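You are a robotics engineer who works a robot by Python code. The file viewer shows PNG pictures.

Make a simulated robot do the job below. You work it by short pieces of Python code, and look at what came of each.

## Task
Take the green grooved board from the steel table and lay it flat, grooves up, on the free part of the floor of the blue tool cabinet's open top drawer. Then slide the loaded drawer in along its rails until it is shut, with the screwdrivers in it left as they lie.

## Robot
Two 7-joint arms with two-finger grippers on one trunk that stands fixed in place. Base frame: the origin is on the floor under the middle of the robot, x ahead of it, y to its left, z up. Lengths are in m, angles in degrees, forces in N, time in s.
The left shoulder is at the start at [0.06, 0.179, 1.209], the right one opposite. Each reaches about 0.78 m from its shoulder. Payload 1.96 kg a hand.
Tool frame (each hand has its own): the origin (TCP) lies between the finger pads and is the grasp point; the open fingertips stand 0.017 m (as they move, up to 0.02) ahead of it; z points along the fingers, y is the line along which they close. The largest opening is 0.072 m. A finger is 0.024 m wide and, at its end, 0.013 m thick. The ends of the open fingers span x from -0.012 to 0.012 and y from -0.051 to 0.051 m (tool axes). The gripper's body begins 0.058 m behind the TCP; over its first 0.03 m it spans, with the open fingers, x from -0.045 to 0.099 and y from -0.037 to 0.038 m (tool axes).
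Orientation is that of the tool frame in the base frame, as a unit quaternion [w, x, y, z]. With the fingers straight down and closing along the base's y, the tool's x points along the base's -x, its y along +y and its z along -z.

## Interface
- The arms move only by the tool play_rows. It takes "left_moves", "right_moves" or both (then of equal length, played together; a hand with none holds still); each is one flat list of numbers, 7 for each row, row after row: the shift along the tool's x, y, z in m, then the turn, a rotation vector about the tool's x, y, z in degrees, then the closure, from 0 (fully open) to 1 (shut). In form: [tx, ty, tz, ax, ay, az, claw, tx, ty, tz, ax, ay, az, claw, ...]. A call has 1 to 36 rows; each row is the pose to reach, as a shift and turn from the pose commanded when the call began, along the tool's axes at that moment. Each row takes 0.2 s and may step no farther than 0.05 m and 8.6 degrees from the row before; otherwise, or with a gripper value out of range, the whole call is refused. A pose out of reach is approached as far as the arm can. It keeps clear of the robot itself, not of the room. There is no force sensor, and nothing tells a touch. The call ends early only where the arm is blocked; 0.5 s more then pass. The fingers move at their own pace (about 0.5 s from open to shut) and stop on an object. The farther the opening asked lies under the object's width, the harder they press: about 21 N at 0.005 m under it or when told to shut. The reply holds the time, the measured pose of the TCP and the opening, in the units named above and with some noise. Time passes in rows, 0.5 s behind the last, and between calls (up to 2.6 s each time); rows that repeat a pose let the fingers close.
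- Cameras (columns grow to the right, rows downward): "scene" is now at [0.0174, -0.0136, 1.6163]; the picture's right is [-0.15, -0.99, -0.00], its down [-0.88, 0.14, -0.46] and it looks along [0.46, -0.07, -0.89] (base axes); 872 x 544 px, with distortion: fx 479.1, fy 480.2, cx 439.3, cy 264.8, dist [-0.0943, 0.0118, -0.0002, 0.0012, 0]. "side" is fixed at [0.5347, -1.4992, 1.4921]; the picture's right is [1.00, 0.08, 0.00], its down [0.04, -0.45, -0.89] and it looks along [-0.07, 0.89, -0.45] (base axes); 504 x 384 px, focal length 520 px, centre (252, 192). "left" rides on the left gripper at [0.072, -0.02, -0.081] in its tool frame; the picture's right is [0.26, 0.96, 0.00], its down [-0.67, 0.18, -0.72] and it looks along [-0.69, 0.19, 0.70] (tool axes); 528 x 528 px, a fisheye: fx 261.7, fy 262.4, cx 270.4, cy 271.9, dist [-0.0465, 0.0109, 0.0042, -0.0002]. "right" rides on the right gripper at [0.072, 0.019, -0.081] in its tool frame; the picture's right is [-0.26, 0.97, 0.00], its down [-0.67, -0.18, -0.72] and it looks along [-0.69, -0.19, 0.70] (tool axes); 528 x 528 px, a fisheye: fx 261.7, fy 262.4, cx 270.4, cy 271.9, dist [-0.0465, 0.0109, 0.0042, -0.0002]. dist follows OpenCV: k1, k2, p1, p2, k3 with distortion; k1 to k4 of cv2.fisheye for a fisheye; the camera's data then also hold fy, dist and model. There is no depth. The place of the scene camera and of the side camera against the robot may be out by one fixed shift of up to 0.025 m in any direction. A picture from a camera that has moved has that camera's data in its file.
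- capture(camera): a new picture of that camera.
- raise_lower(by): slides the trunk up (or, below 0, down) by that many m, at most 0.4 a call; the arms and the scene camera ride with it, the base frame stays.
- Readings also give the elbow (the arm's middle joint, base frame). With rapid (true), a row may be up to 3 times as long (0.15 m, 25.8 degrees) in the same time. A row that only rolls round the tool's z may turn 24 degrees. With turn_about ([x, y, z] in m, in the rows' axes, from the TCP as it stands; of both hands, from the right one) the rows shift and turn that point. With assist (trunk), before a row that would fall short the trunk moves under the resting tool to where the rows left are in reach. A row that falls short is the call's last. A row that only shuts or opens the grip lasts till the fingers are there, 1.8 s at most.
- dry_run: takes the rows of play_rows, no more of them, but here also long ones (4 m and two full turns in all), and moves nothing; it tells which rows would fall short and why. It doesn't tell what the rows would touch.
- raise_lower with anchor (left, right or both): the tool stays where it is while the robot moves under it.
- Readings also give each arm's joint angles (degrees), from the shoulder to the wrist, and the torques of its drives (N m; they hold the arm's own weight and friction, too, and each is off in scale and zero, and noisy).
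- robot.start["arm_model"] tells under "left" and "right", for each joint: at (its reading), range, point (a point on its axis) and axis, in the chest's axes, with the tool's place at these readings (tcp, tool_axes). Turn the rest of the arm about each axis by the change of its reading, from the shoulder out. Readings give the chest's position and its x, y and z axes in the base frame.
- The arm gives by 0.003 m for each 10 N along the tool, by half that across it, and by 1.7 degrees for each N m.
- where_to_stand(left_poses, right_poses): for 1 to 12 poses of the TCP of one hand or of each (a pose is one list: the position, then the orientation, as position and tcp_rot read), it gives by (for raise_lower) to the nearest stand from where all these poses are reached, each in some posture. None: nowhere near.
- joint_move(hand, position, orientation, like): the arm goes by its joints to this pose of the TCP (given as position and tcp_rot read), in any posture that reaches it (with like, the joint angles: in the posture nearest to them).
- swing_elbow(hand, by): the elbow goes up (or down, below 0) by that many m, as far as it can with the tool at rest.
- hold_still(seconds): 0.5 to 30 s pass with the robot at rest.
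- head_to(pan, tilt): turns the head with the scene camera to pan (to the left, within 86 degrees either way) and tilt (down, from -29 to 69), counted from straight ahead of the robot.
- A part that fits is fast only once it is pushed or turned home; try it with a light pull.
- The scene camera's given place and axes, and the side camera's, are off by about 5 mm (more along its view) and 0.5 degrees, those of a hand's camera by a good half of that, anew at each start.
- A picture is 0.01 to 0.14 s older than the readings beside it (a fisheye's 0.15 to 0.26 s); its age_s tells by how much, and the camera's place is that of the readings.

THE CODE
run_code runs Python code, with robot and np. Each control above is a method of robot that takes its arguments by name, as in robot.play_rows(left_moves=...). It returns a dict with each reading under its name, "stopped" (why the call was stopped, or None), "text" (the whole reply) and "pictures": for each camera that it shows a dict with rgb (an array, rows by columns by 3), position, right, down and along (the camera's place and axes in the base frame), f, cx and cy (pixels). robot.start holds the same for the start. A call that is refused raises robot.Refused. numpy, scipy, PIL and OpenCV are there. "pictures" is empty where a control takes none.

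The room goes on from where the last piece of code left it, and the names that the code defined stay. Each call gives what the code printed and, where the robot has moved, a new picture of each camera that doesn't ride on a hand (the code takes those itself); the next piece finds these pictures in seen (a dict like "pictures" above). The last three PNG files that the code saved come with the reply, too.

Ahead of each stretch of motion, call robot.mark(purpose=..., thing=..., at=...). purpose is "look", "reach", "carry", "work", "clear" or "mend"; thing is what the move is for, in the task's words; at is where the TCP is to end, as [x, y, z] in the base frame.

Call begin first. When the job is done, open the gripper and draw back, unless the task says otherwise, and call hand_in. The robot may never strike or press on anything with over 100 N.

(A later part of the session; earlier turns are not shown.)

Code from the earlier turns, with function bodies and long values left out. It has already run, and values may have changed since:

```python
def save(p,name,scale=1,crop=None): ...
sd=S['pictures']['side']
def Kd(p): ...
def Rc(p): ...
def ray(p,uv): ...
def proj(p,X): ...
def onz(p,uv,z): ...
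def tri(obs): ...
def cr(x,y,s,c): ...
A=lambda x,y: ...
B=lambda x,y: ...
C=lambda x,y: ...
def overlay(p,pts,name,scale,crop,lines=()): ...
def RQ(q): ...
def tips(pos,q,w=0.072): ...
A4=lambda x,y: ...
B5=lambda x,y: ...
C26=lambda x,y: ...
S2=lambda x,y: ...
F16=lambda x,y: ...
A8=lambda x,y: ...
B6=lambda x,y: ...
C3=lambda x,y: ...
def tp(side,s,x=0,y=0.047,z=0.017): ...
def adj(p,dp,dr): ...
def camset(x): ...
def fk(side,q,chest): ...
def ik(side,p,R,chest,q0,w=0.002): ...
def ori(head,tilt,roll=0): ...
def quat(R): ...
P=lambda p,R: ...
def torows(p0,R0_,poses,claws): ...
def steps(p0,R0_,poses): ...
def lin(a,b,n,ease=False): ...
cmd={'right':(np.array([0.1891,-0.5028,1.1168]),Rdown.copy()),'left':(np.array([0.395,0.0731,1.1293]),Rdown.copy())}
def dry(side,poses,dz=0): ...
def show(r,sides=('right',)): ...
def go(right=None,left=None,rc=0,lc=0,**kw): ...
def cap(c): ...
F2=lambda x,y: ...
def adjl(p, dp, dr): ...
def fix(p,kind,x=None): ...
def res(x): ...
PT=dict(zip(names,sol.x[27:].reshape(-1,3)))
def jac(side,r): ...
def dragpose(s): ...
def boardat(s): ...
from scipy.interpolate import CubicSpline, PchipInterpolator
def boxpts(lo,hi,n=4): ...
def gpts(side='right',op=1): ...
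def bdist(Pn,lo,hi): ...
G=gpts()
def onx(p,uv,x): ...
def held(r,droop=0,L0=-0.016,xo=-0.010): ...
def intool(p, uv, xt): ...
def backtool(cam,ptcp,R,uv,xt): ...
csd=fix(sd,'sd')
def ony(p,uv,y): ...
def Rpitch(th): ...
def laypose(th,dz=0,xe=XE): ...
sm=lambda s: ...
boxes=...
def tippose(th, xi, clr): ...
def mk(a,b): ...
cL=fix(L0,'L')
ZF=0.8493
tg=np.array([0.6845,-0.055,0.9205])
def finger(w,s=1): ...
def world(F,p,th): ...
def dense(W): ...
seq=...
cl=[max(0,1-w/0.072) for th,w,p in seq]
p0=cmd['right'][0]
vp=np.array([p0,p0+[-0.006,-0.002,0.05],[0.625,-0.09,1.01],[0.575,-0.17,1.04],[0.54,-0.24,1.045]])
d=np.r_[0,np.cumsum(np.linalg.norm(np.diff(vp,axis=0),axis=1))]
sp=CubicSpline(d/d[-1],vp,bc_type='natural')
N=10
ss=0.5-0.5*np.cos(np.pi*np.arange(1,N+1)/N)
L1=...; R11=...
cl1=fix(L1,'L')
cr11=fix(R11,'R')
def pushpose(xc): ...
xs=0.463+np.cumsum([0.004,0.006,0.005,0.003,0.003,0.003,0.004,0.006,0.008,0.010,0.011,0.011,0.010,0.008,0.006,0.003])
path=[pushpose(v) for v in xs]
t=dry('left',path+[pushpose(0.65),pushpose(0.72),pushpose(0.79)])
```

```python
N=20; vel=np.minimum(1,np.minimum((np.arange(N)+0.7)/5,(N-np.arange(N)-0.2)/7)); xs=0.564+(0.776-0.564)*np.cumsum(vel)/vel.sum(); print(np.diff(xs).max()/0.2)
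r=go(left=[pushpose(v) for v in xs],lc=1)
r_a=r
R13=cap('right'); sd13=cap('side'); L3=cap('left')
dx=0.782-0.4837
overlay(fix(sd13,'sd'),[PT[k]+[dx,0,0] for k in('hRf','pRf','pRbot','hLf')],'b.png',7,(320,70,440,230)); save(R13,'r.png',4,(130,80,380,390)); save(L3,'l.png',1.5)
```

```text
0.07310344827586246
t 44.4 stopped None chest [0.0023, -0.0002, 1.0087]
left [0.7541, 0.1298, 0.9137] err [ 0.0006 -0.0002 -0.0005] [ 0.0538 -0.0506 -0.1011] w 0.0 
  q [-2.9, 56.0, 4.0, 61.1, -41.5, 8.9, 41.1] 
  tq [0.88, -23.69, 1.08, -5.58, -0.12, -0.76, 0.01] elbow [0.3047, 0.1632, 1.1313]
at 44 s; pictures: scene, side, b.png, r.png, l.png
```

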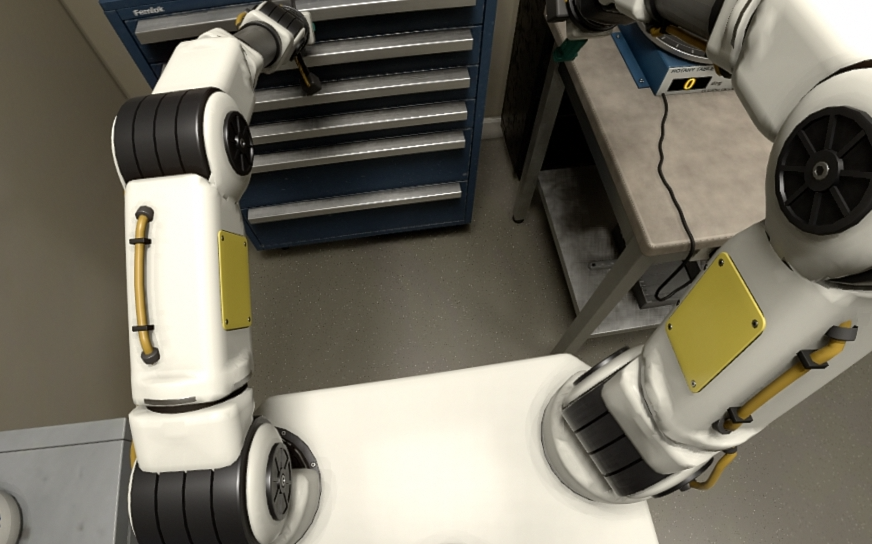

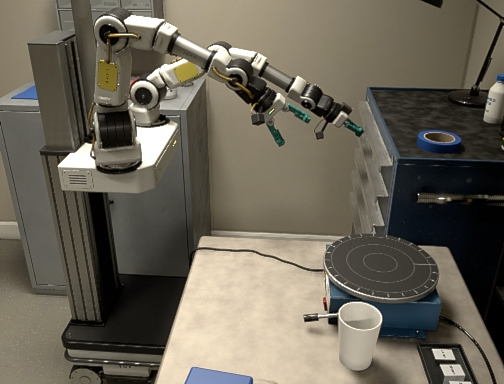

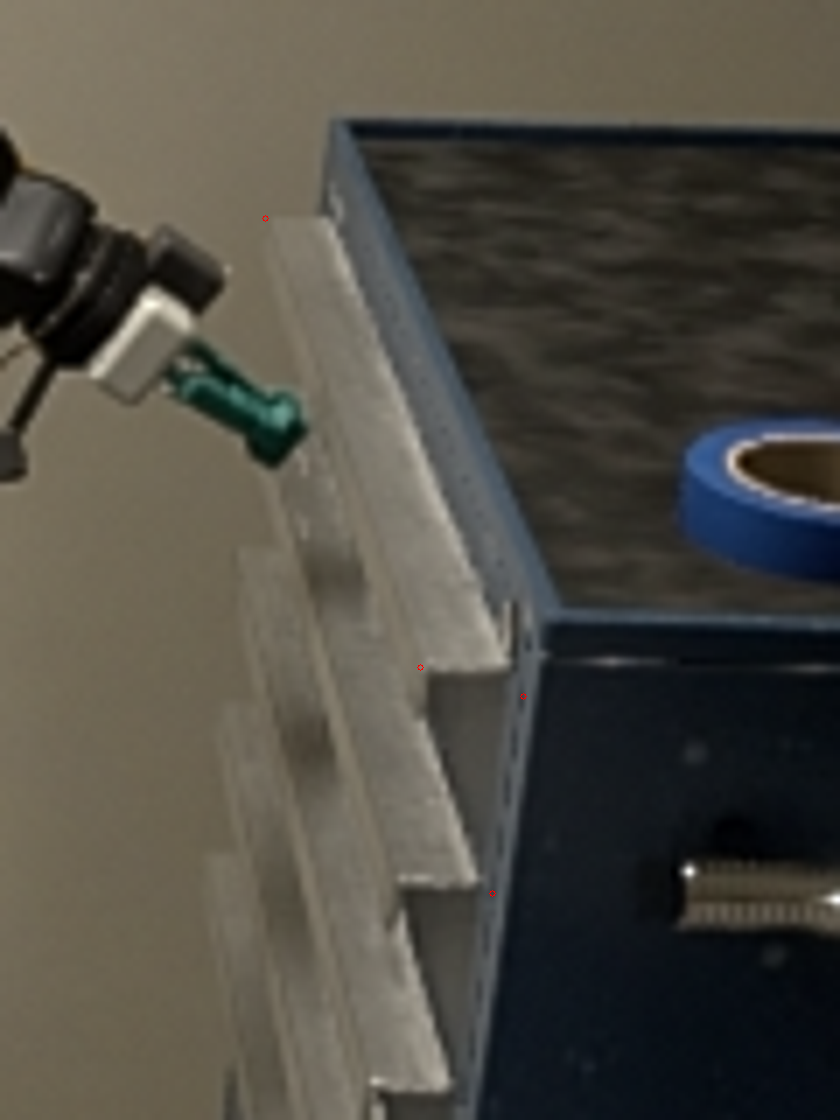

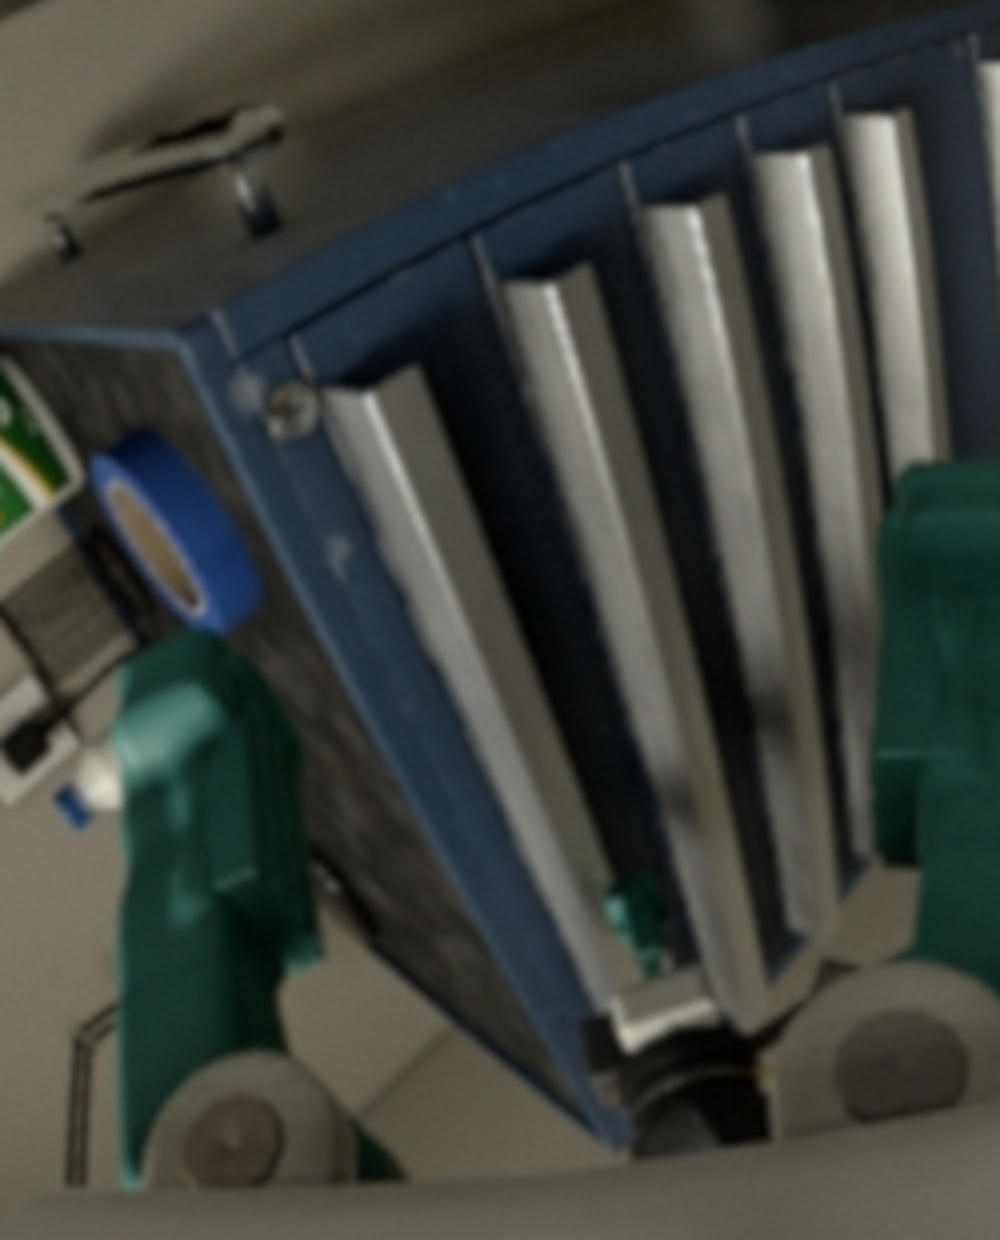

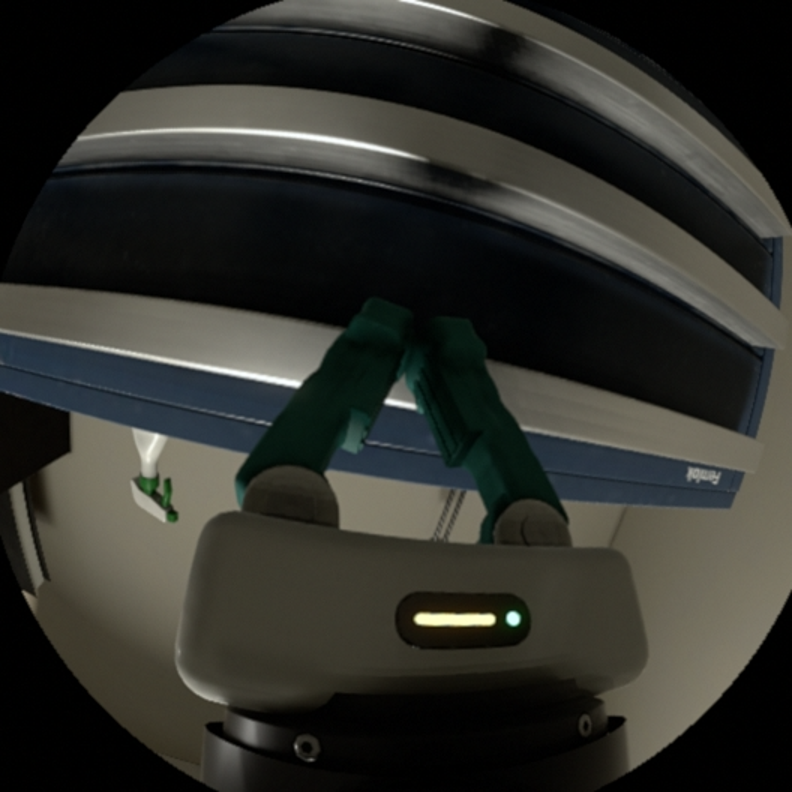

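```python
B7=lambda x,y:cr(x,y,7,(320,70)); R4c=lambda x,y:cr(x,y,4,(130,80))
cs=fix(sd13,'sd'); c13=fix(R13,'R')
for nm,a,b in[('top',(426,671),(369,391)),('2nd',(399,880),(549,282)),('3rd',(371,1083),(694,206))]:
    print(nm,ony(cs,B7(*a),-0.183),tri([(cs,B7(*a)),(c13,R4c(*b))]))
for a in[(509,669),(479,883),(452,1088)]: print('root',ony(cs,B7(*a),-0.183))
overlay(cs,[],'b.png',12,(360,145,415,240),[[[x,-0.183,0.95],[x,-0.183,0.68]] for x in(0.7835,)])
g=np.clip((R13['rgb']/255.)**0.6*255,0,255).astype(np.uint8); save(g,'r.png',9,(180,105,310,200))
```

```text
top [ 0.7842 -0.183   0.9234] (array([ 0.7848, -0.1816,  0.9241]), [0.0012, 0.0012])
2nd [ 0.784  -0.183   0.8329] (array([ 0.7844, -0.182 ,  0.8328]), [0.0004, 0.0004])
3rd [ 0.783  -0.183   0.7397] (array([ 0.7835, -0.182 ,  0.7396]), [0.0005, 0.0005])
root [ 0.8154 -0.183   0.9254]
root [ 0.8151 -0.183   0.8329]
root [ 0.8156 -0.183   0.7389]
at 44 s; pictures: b.png, r.png
```

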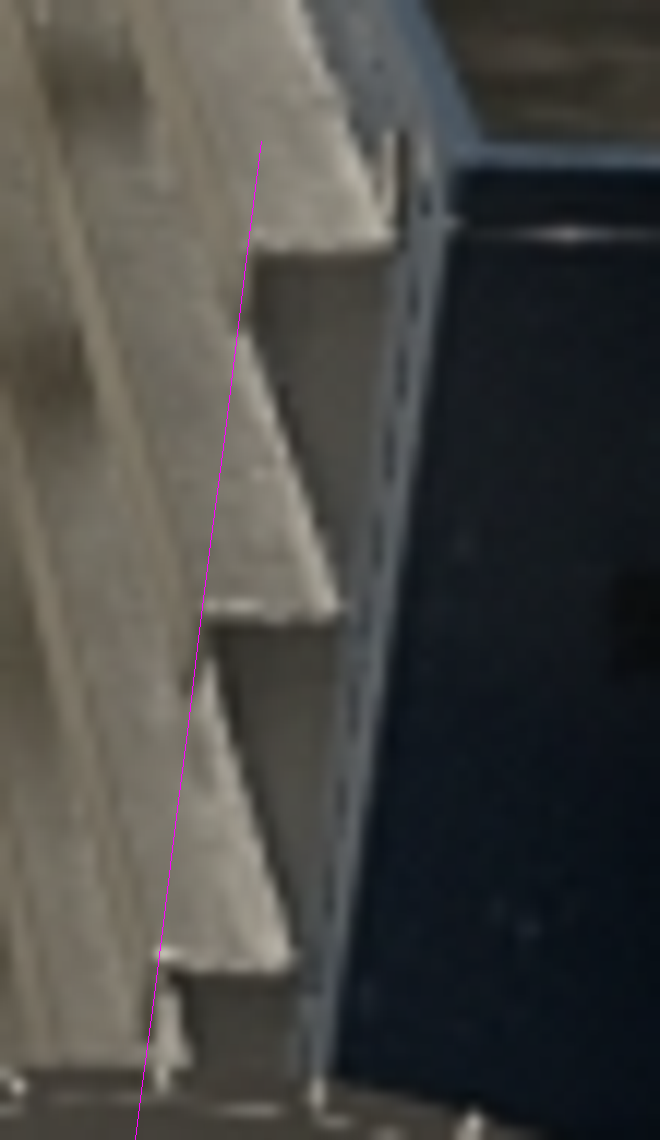

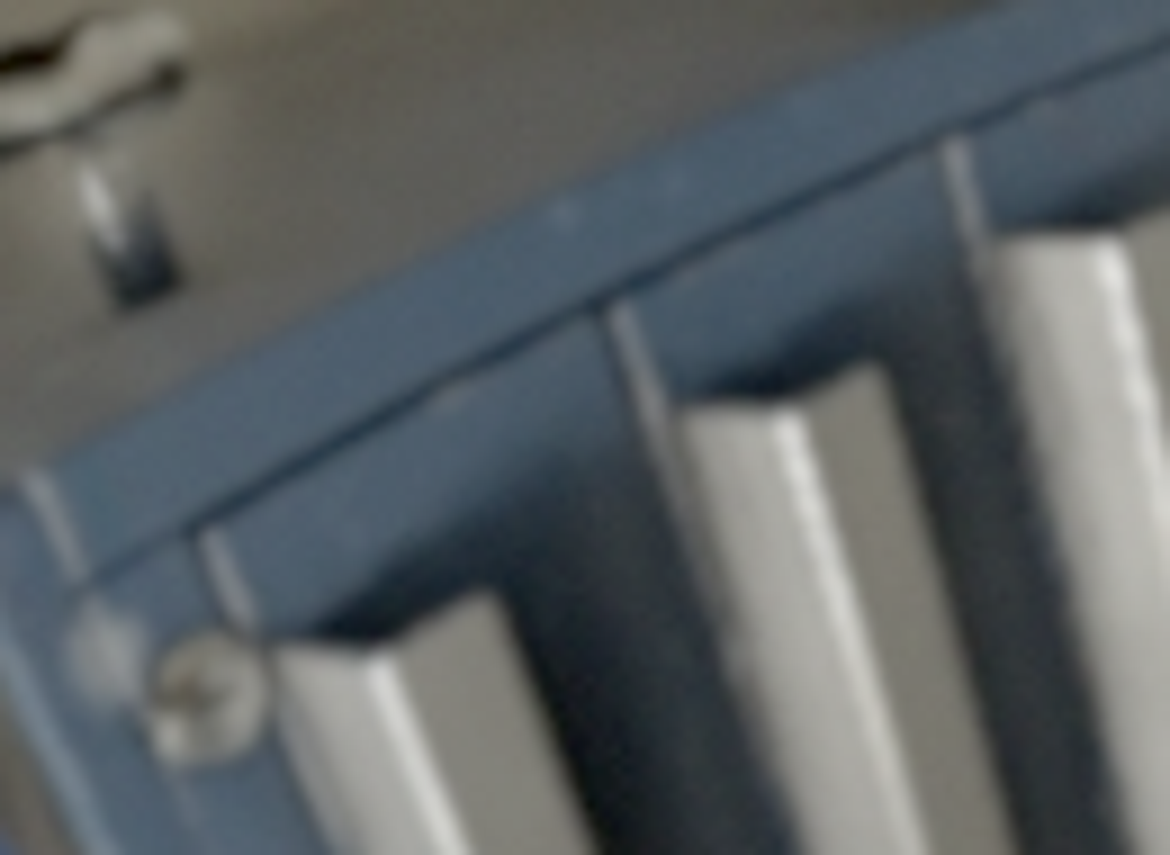

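```python
end=(np.array([0.60,0.14,0.96]),ori(0,47))
path=lin(cmd['left'],end,8,True); t=dry('left',path); print(t)
robot.mark(purpose='clear',thing='top drawer of the blue tool cabinet',at=[0.60,0.14,0.96])
r=go(left=path,lc=[1,0.8,0.55,0.3,0.1,0,0,0])
sd14=cap('side'); R14=cap('right')
overlay(fix(sd14,'sd'),[],'b.png',12,(360,145,415,240),[[[0.7835,-0.183,0.95],[0.7835,-0.183,0.68]]])
a=np.concatenate([sd['rgb'],sd14['rgb']],1); save(a,'a.png',1.8); save(R14,'r.png',1.6)
print(r['right_grip_width'],r['left_grip_width'])
```

```text
every row is in reach
t 46.3 stopped None chest [0.0015, -0.0009, 1.0088]
left [0.5992, 0.1406, 0.9614] err [-0.0008  0.0006  0.0014] [-0.2696 -0.0291 -0.2422] w 0.0717 
  q [2.2, 21.3, 8.5, 105.3, -43.4, 8.7, 44.7] 
  tq [0.83, -16.11, 1.14, -5.27, -0.04, -0.53, -0.03] elbow [0.1905, 0.1762, 1.2512]
0.0718 0.0717
at 46 s; pictures: scene, side, b.png, a.png, r.png
```

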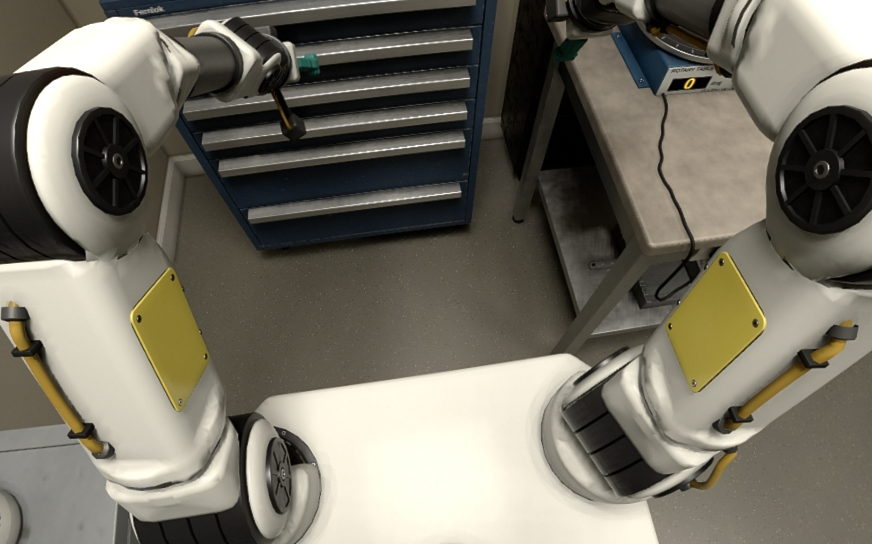

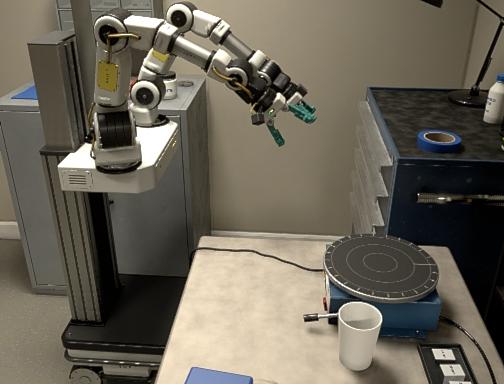

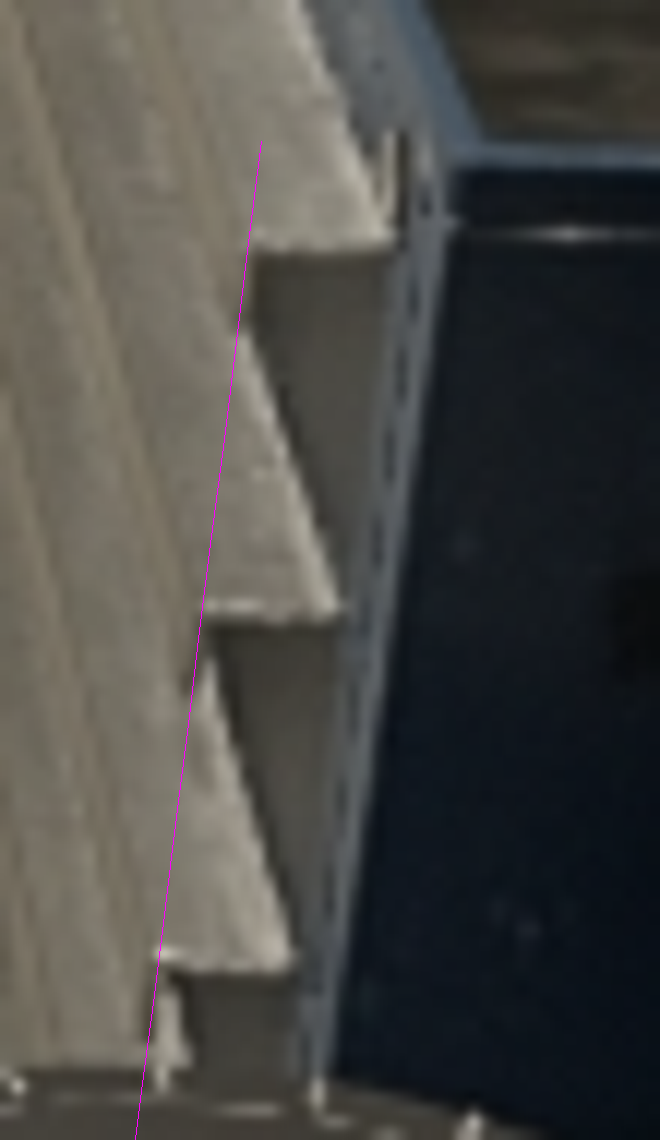

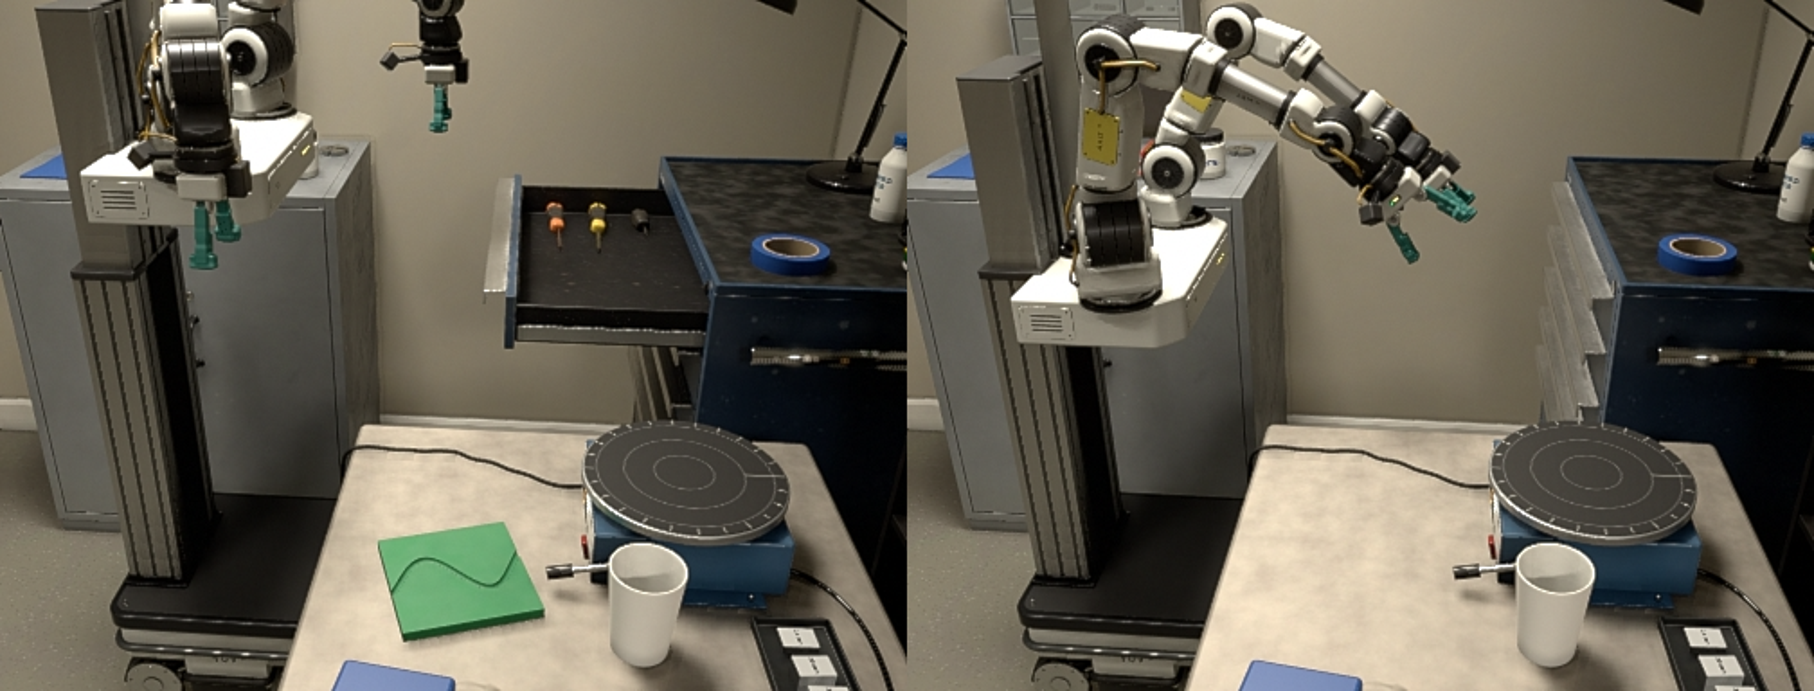

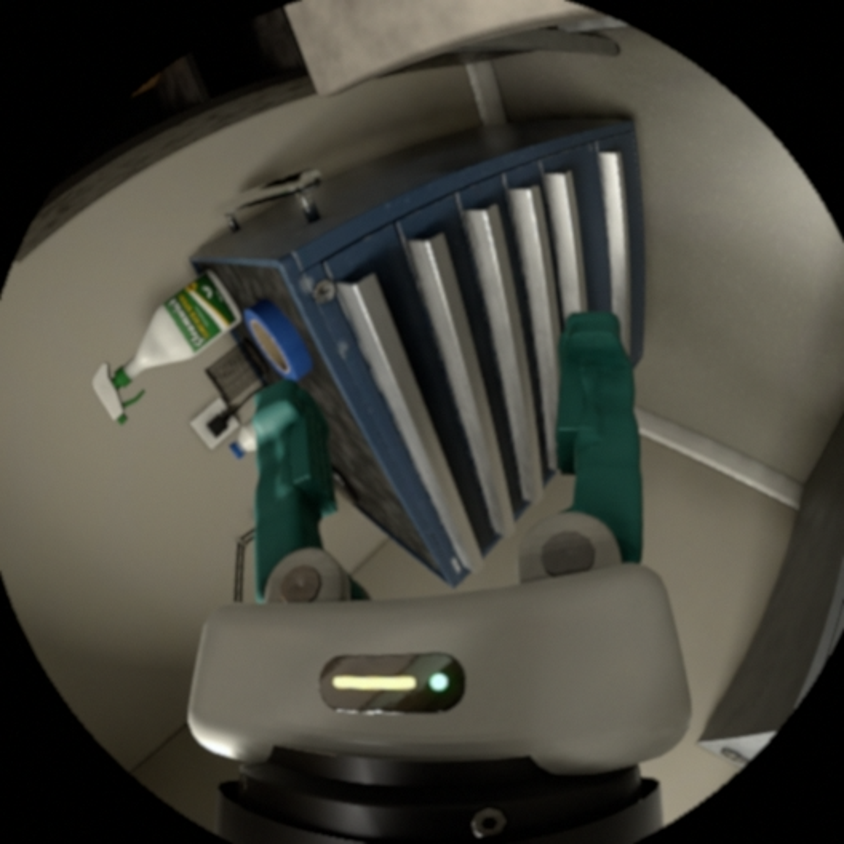

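Request:
hand_in()

```text
Handed in.
```

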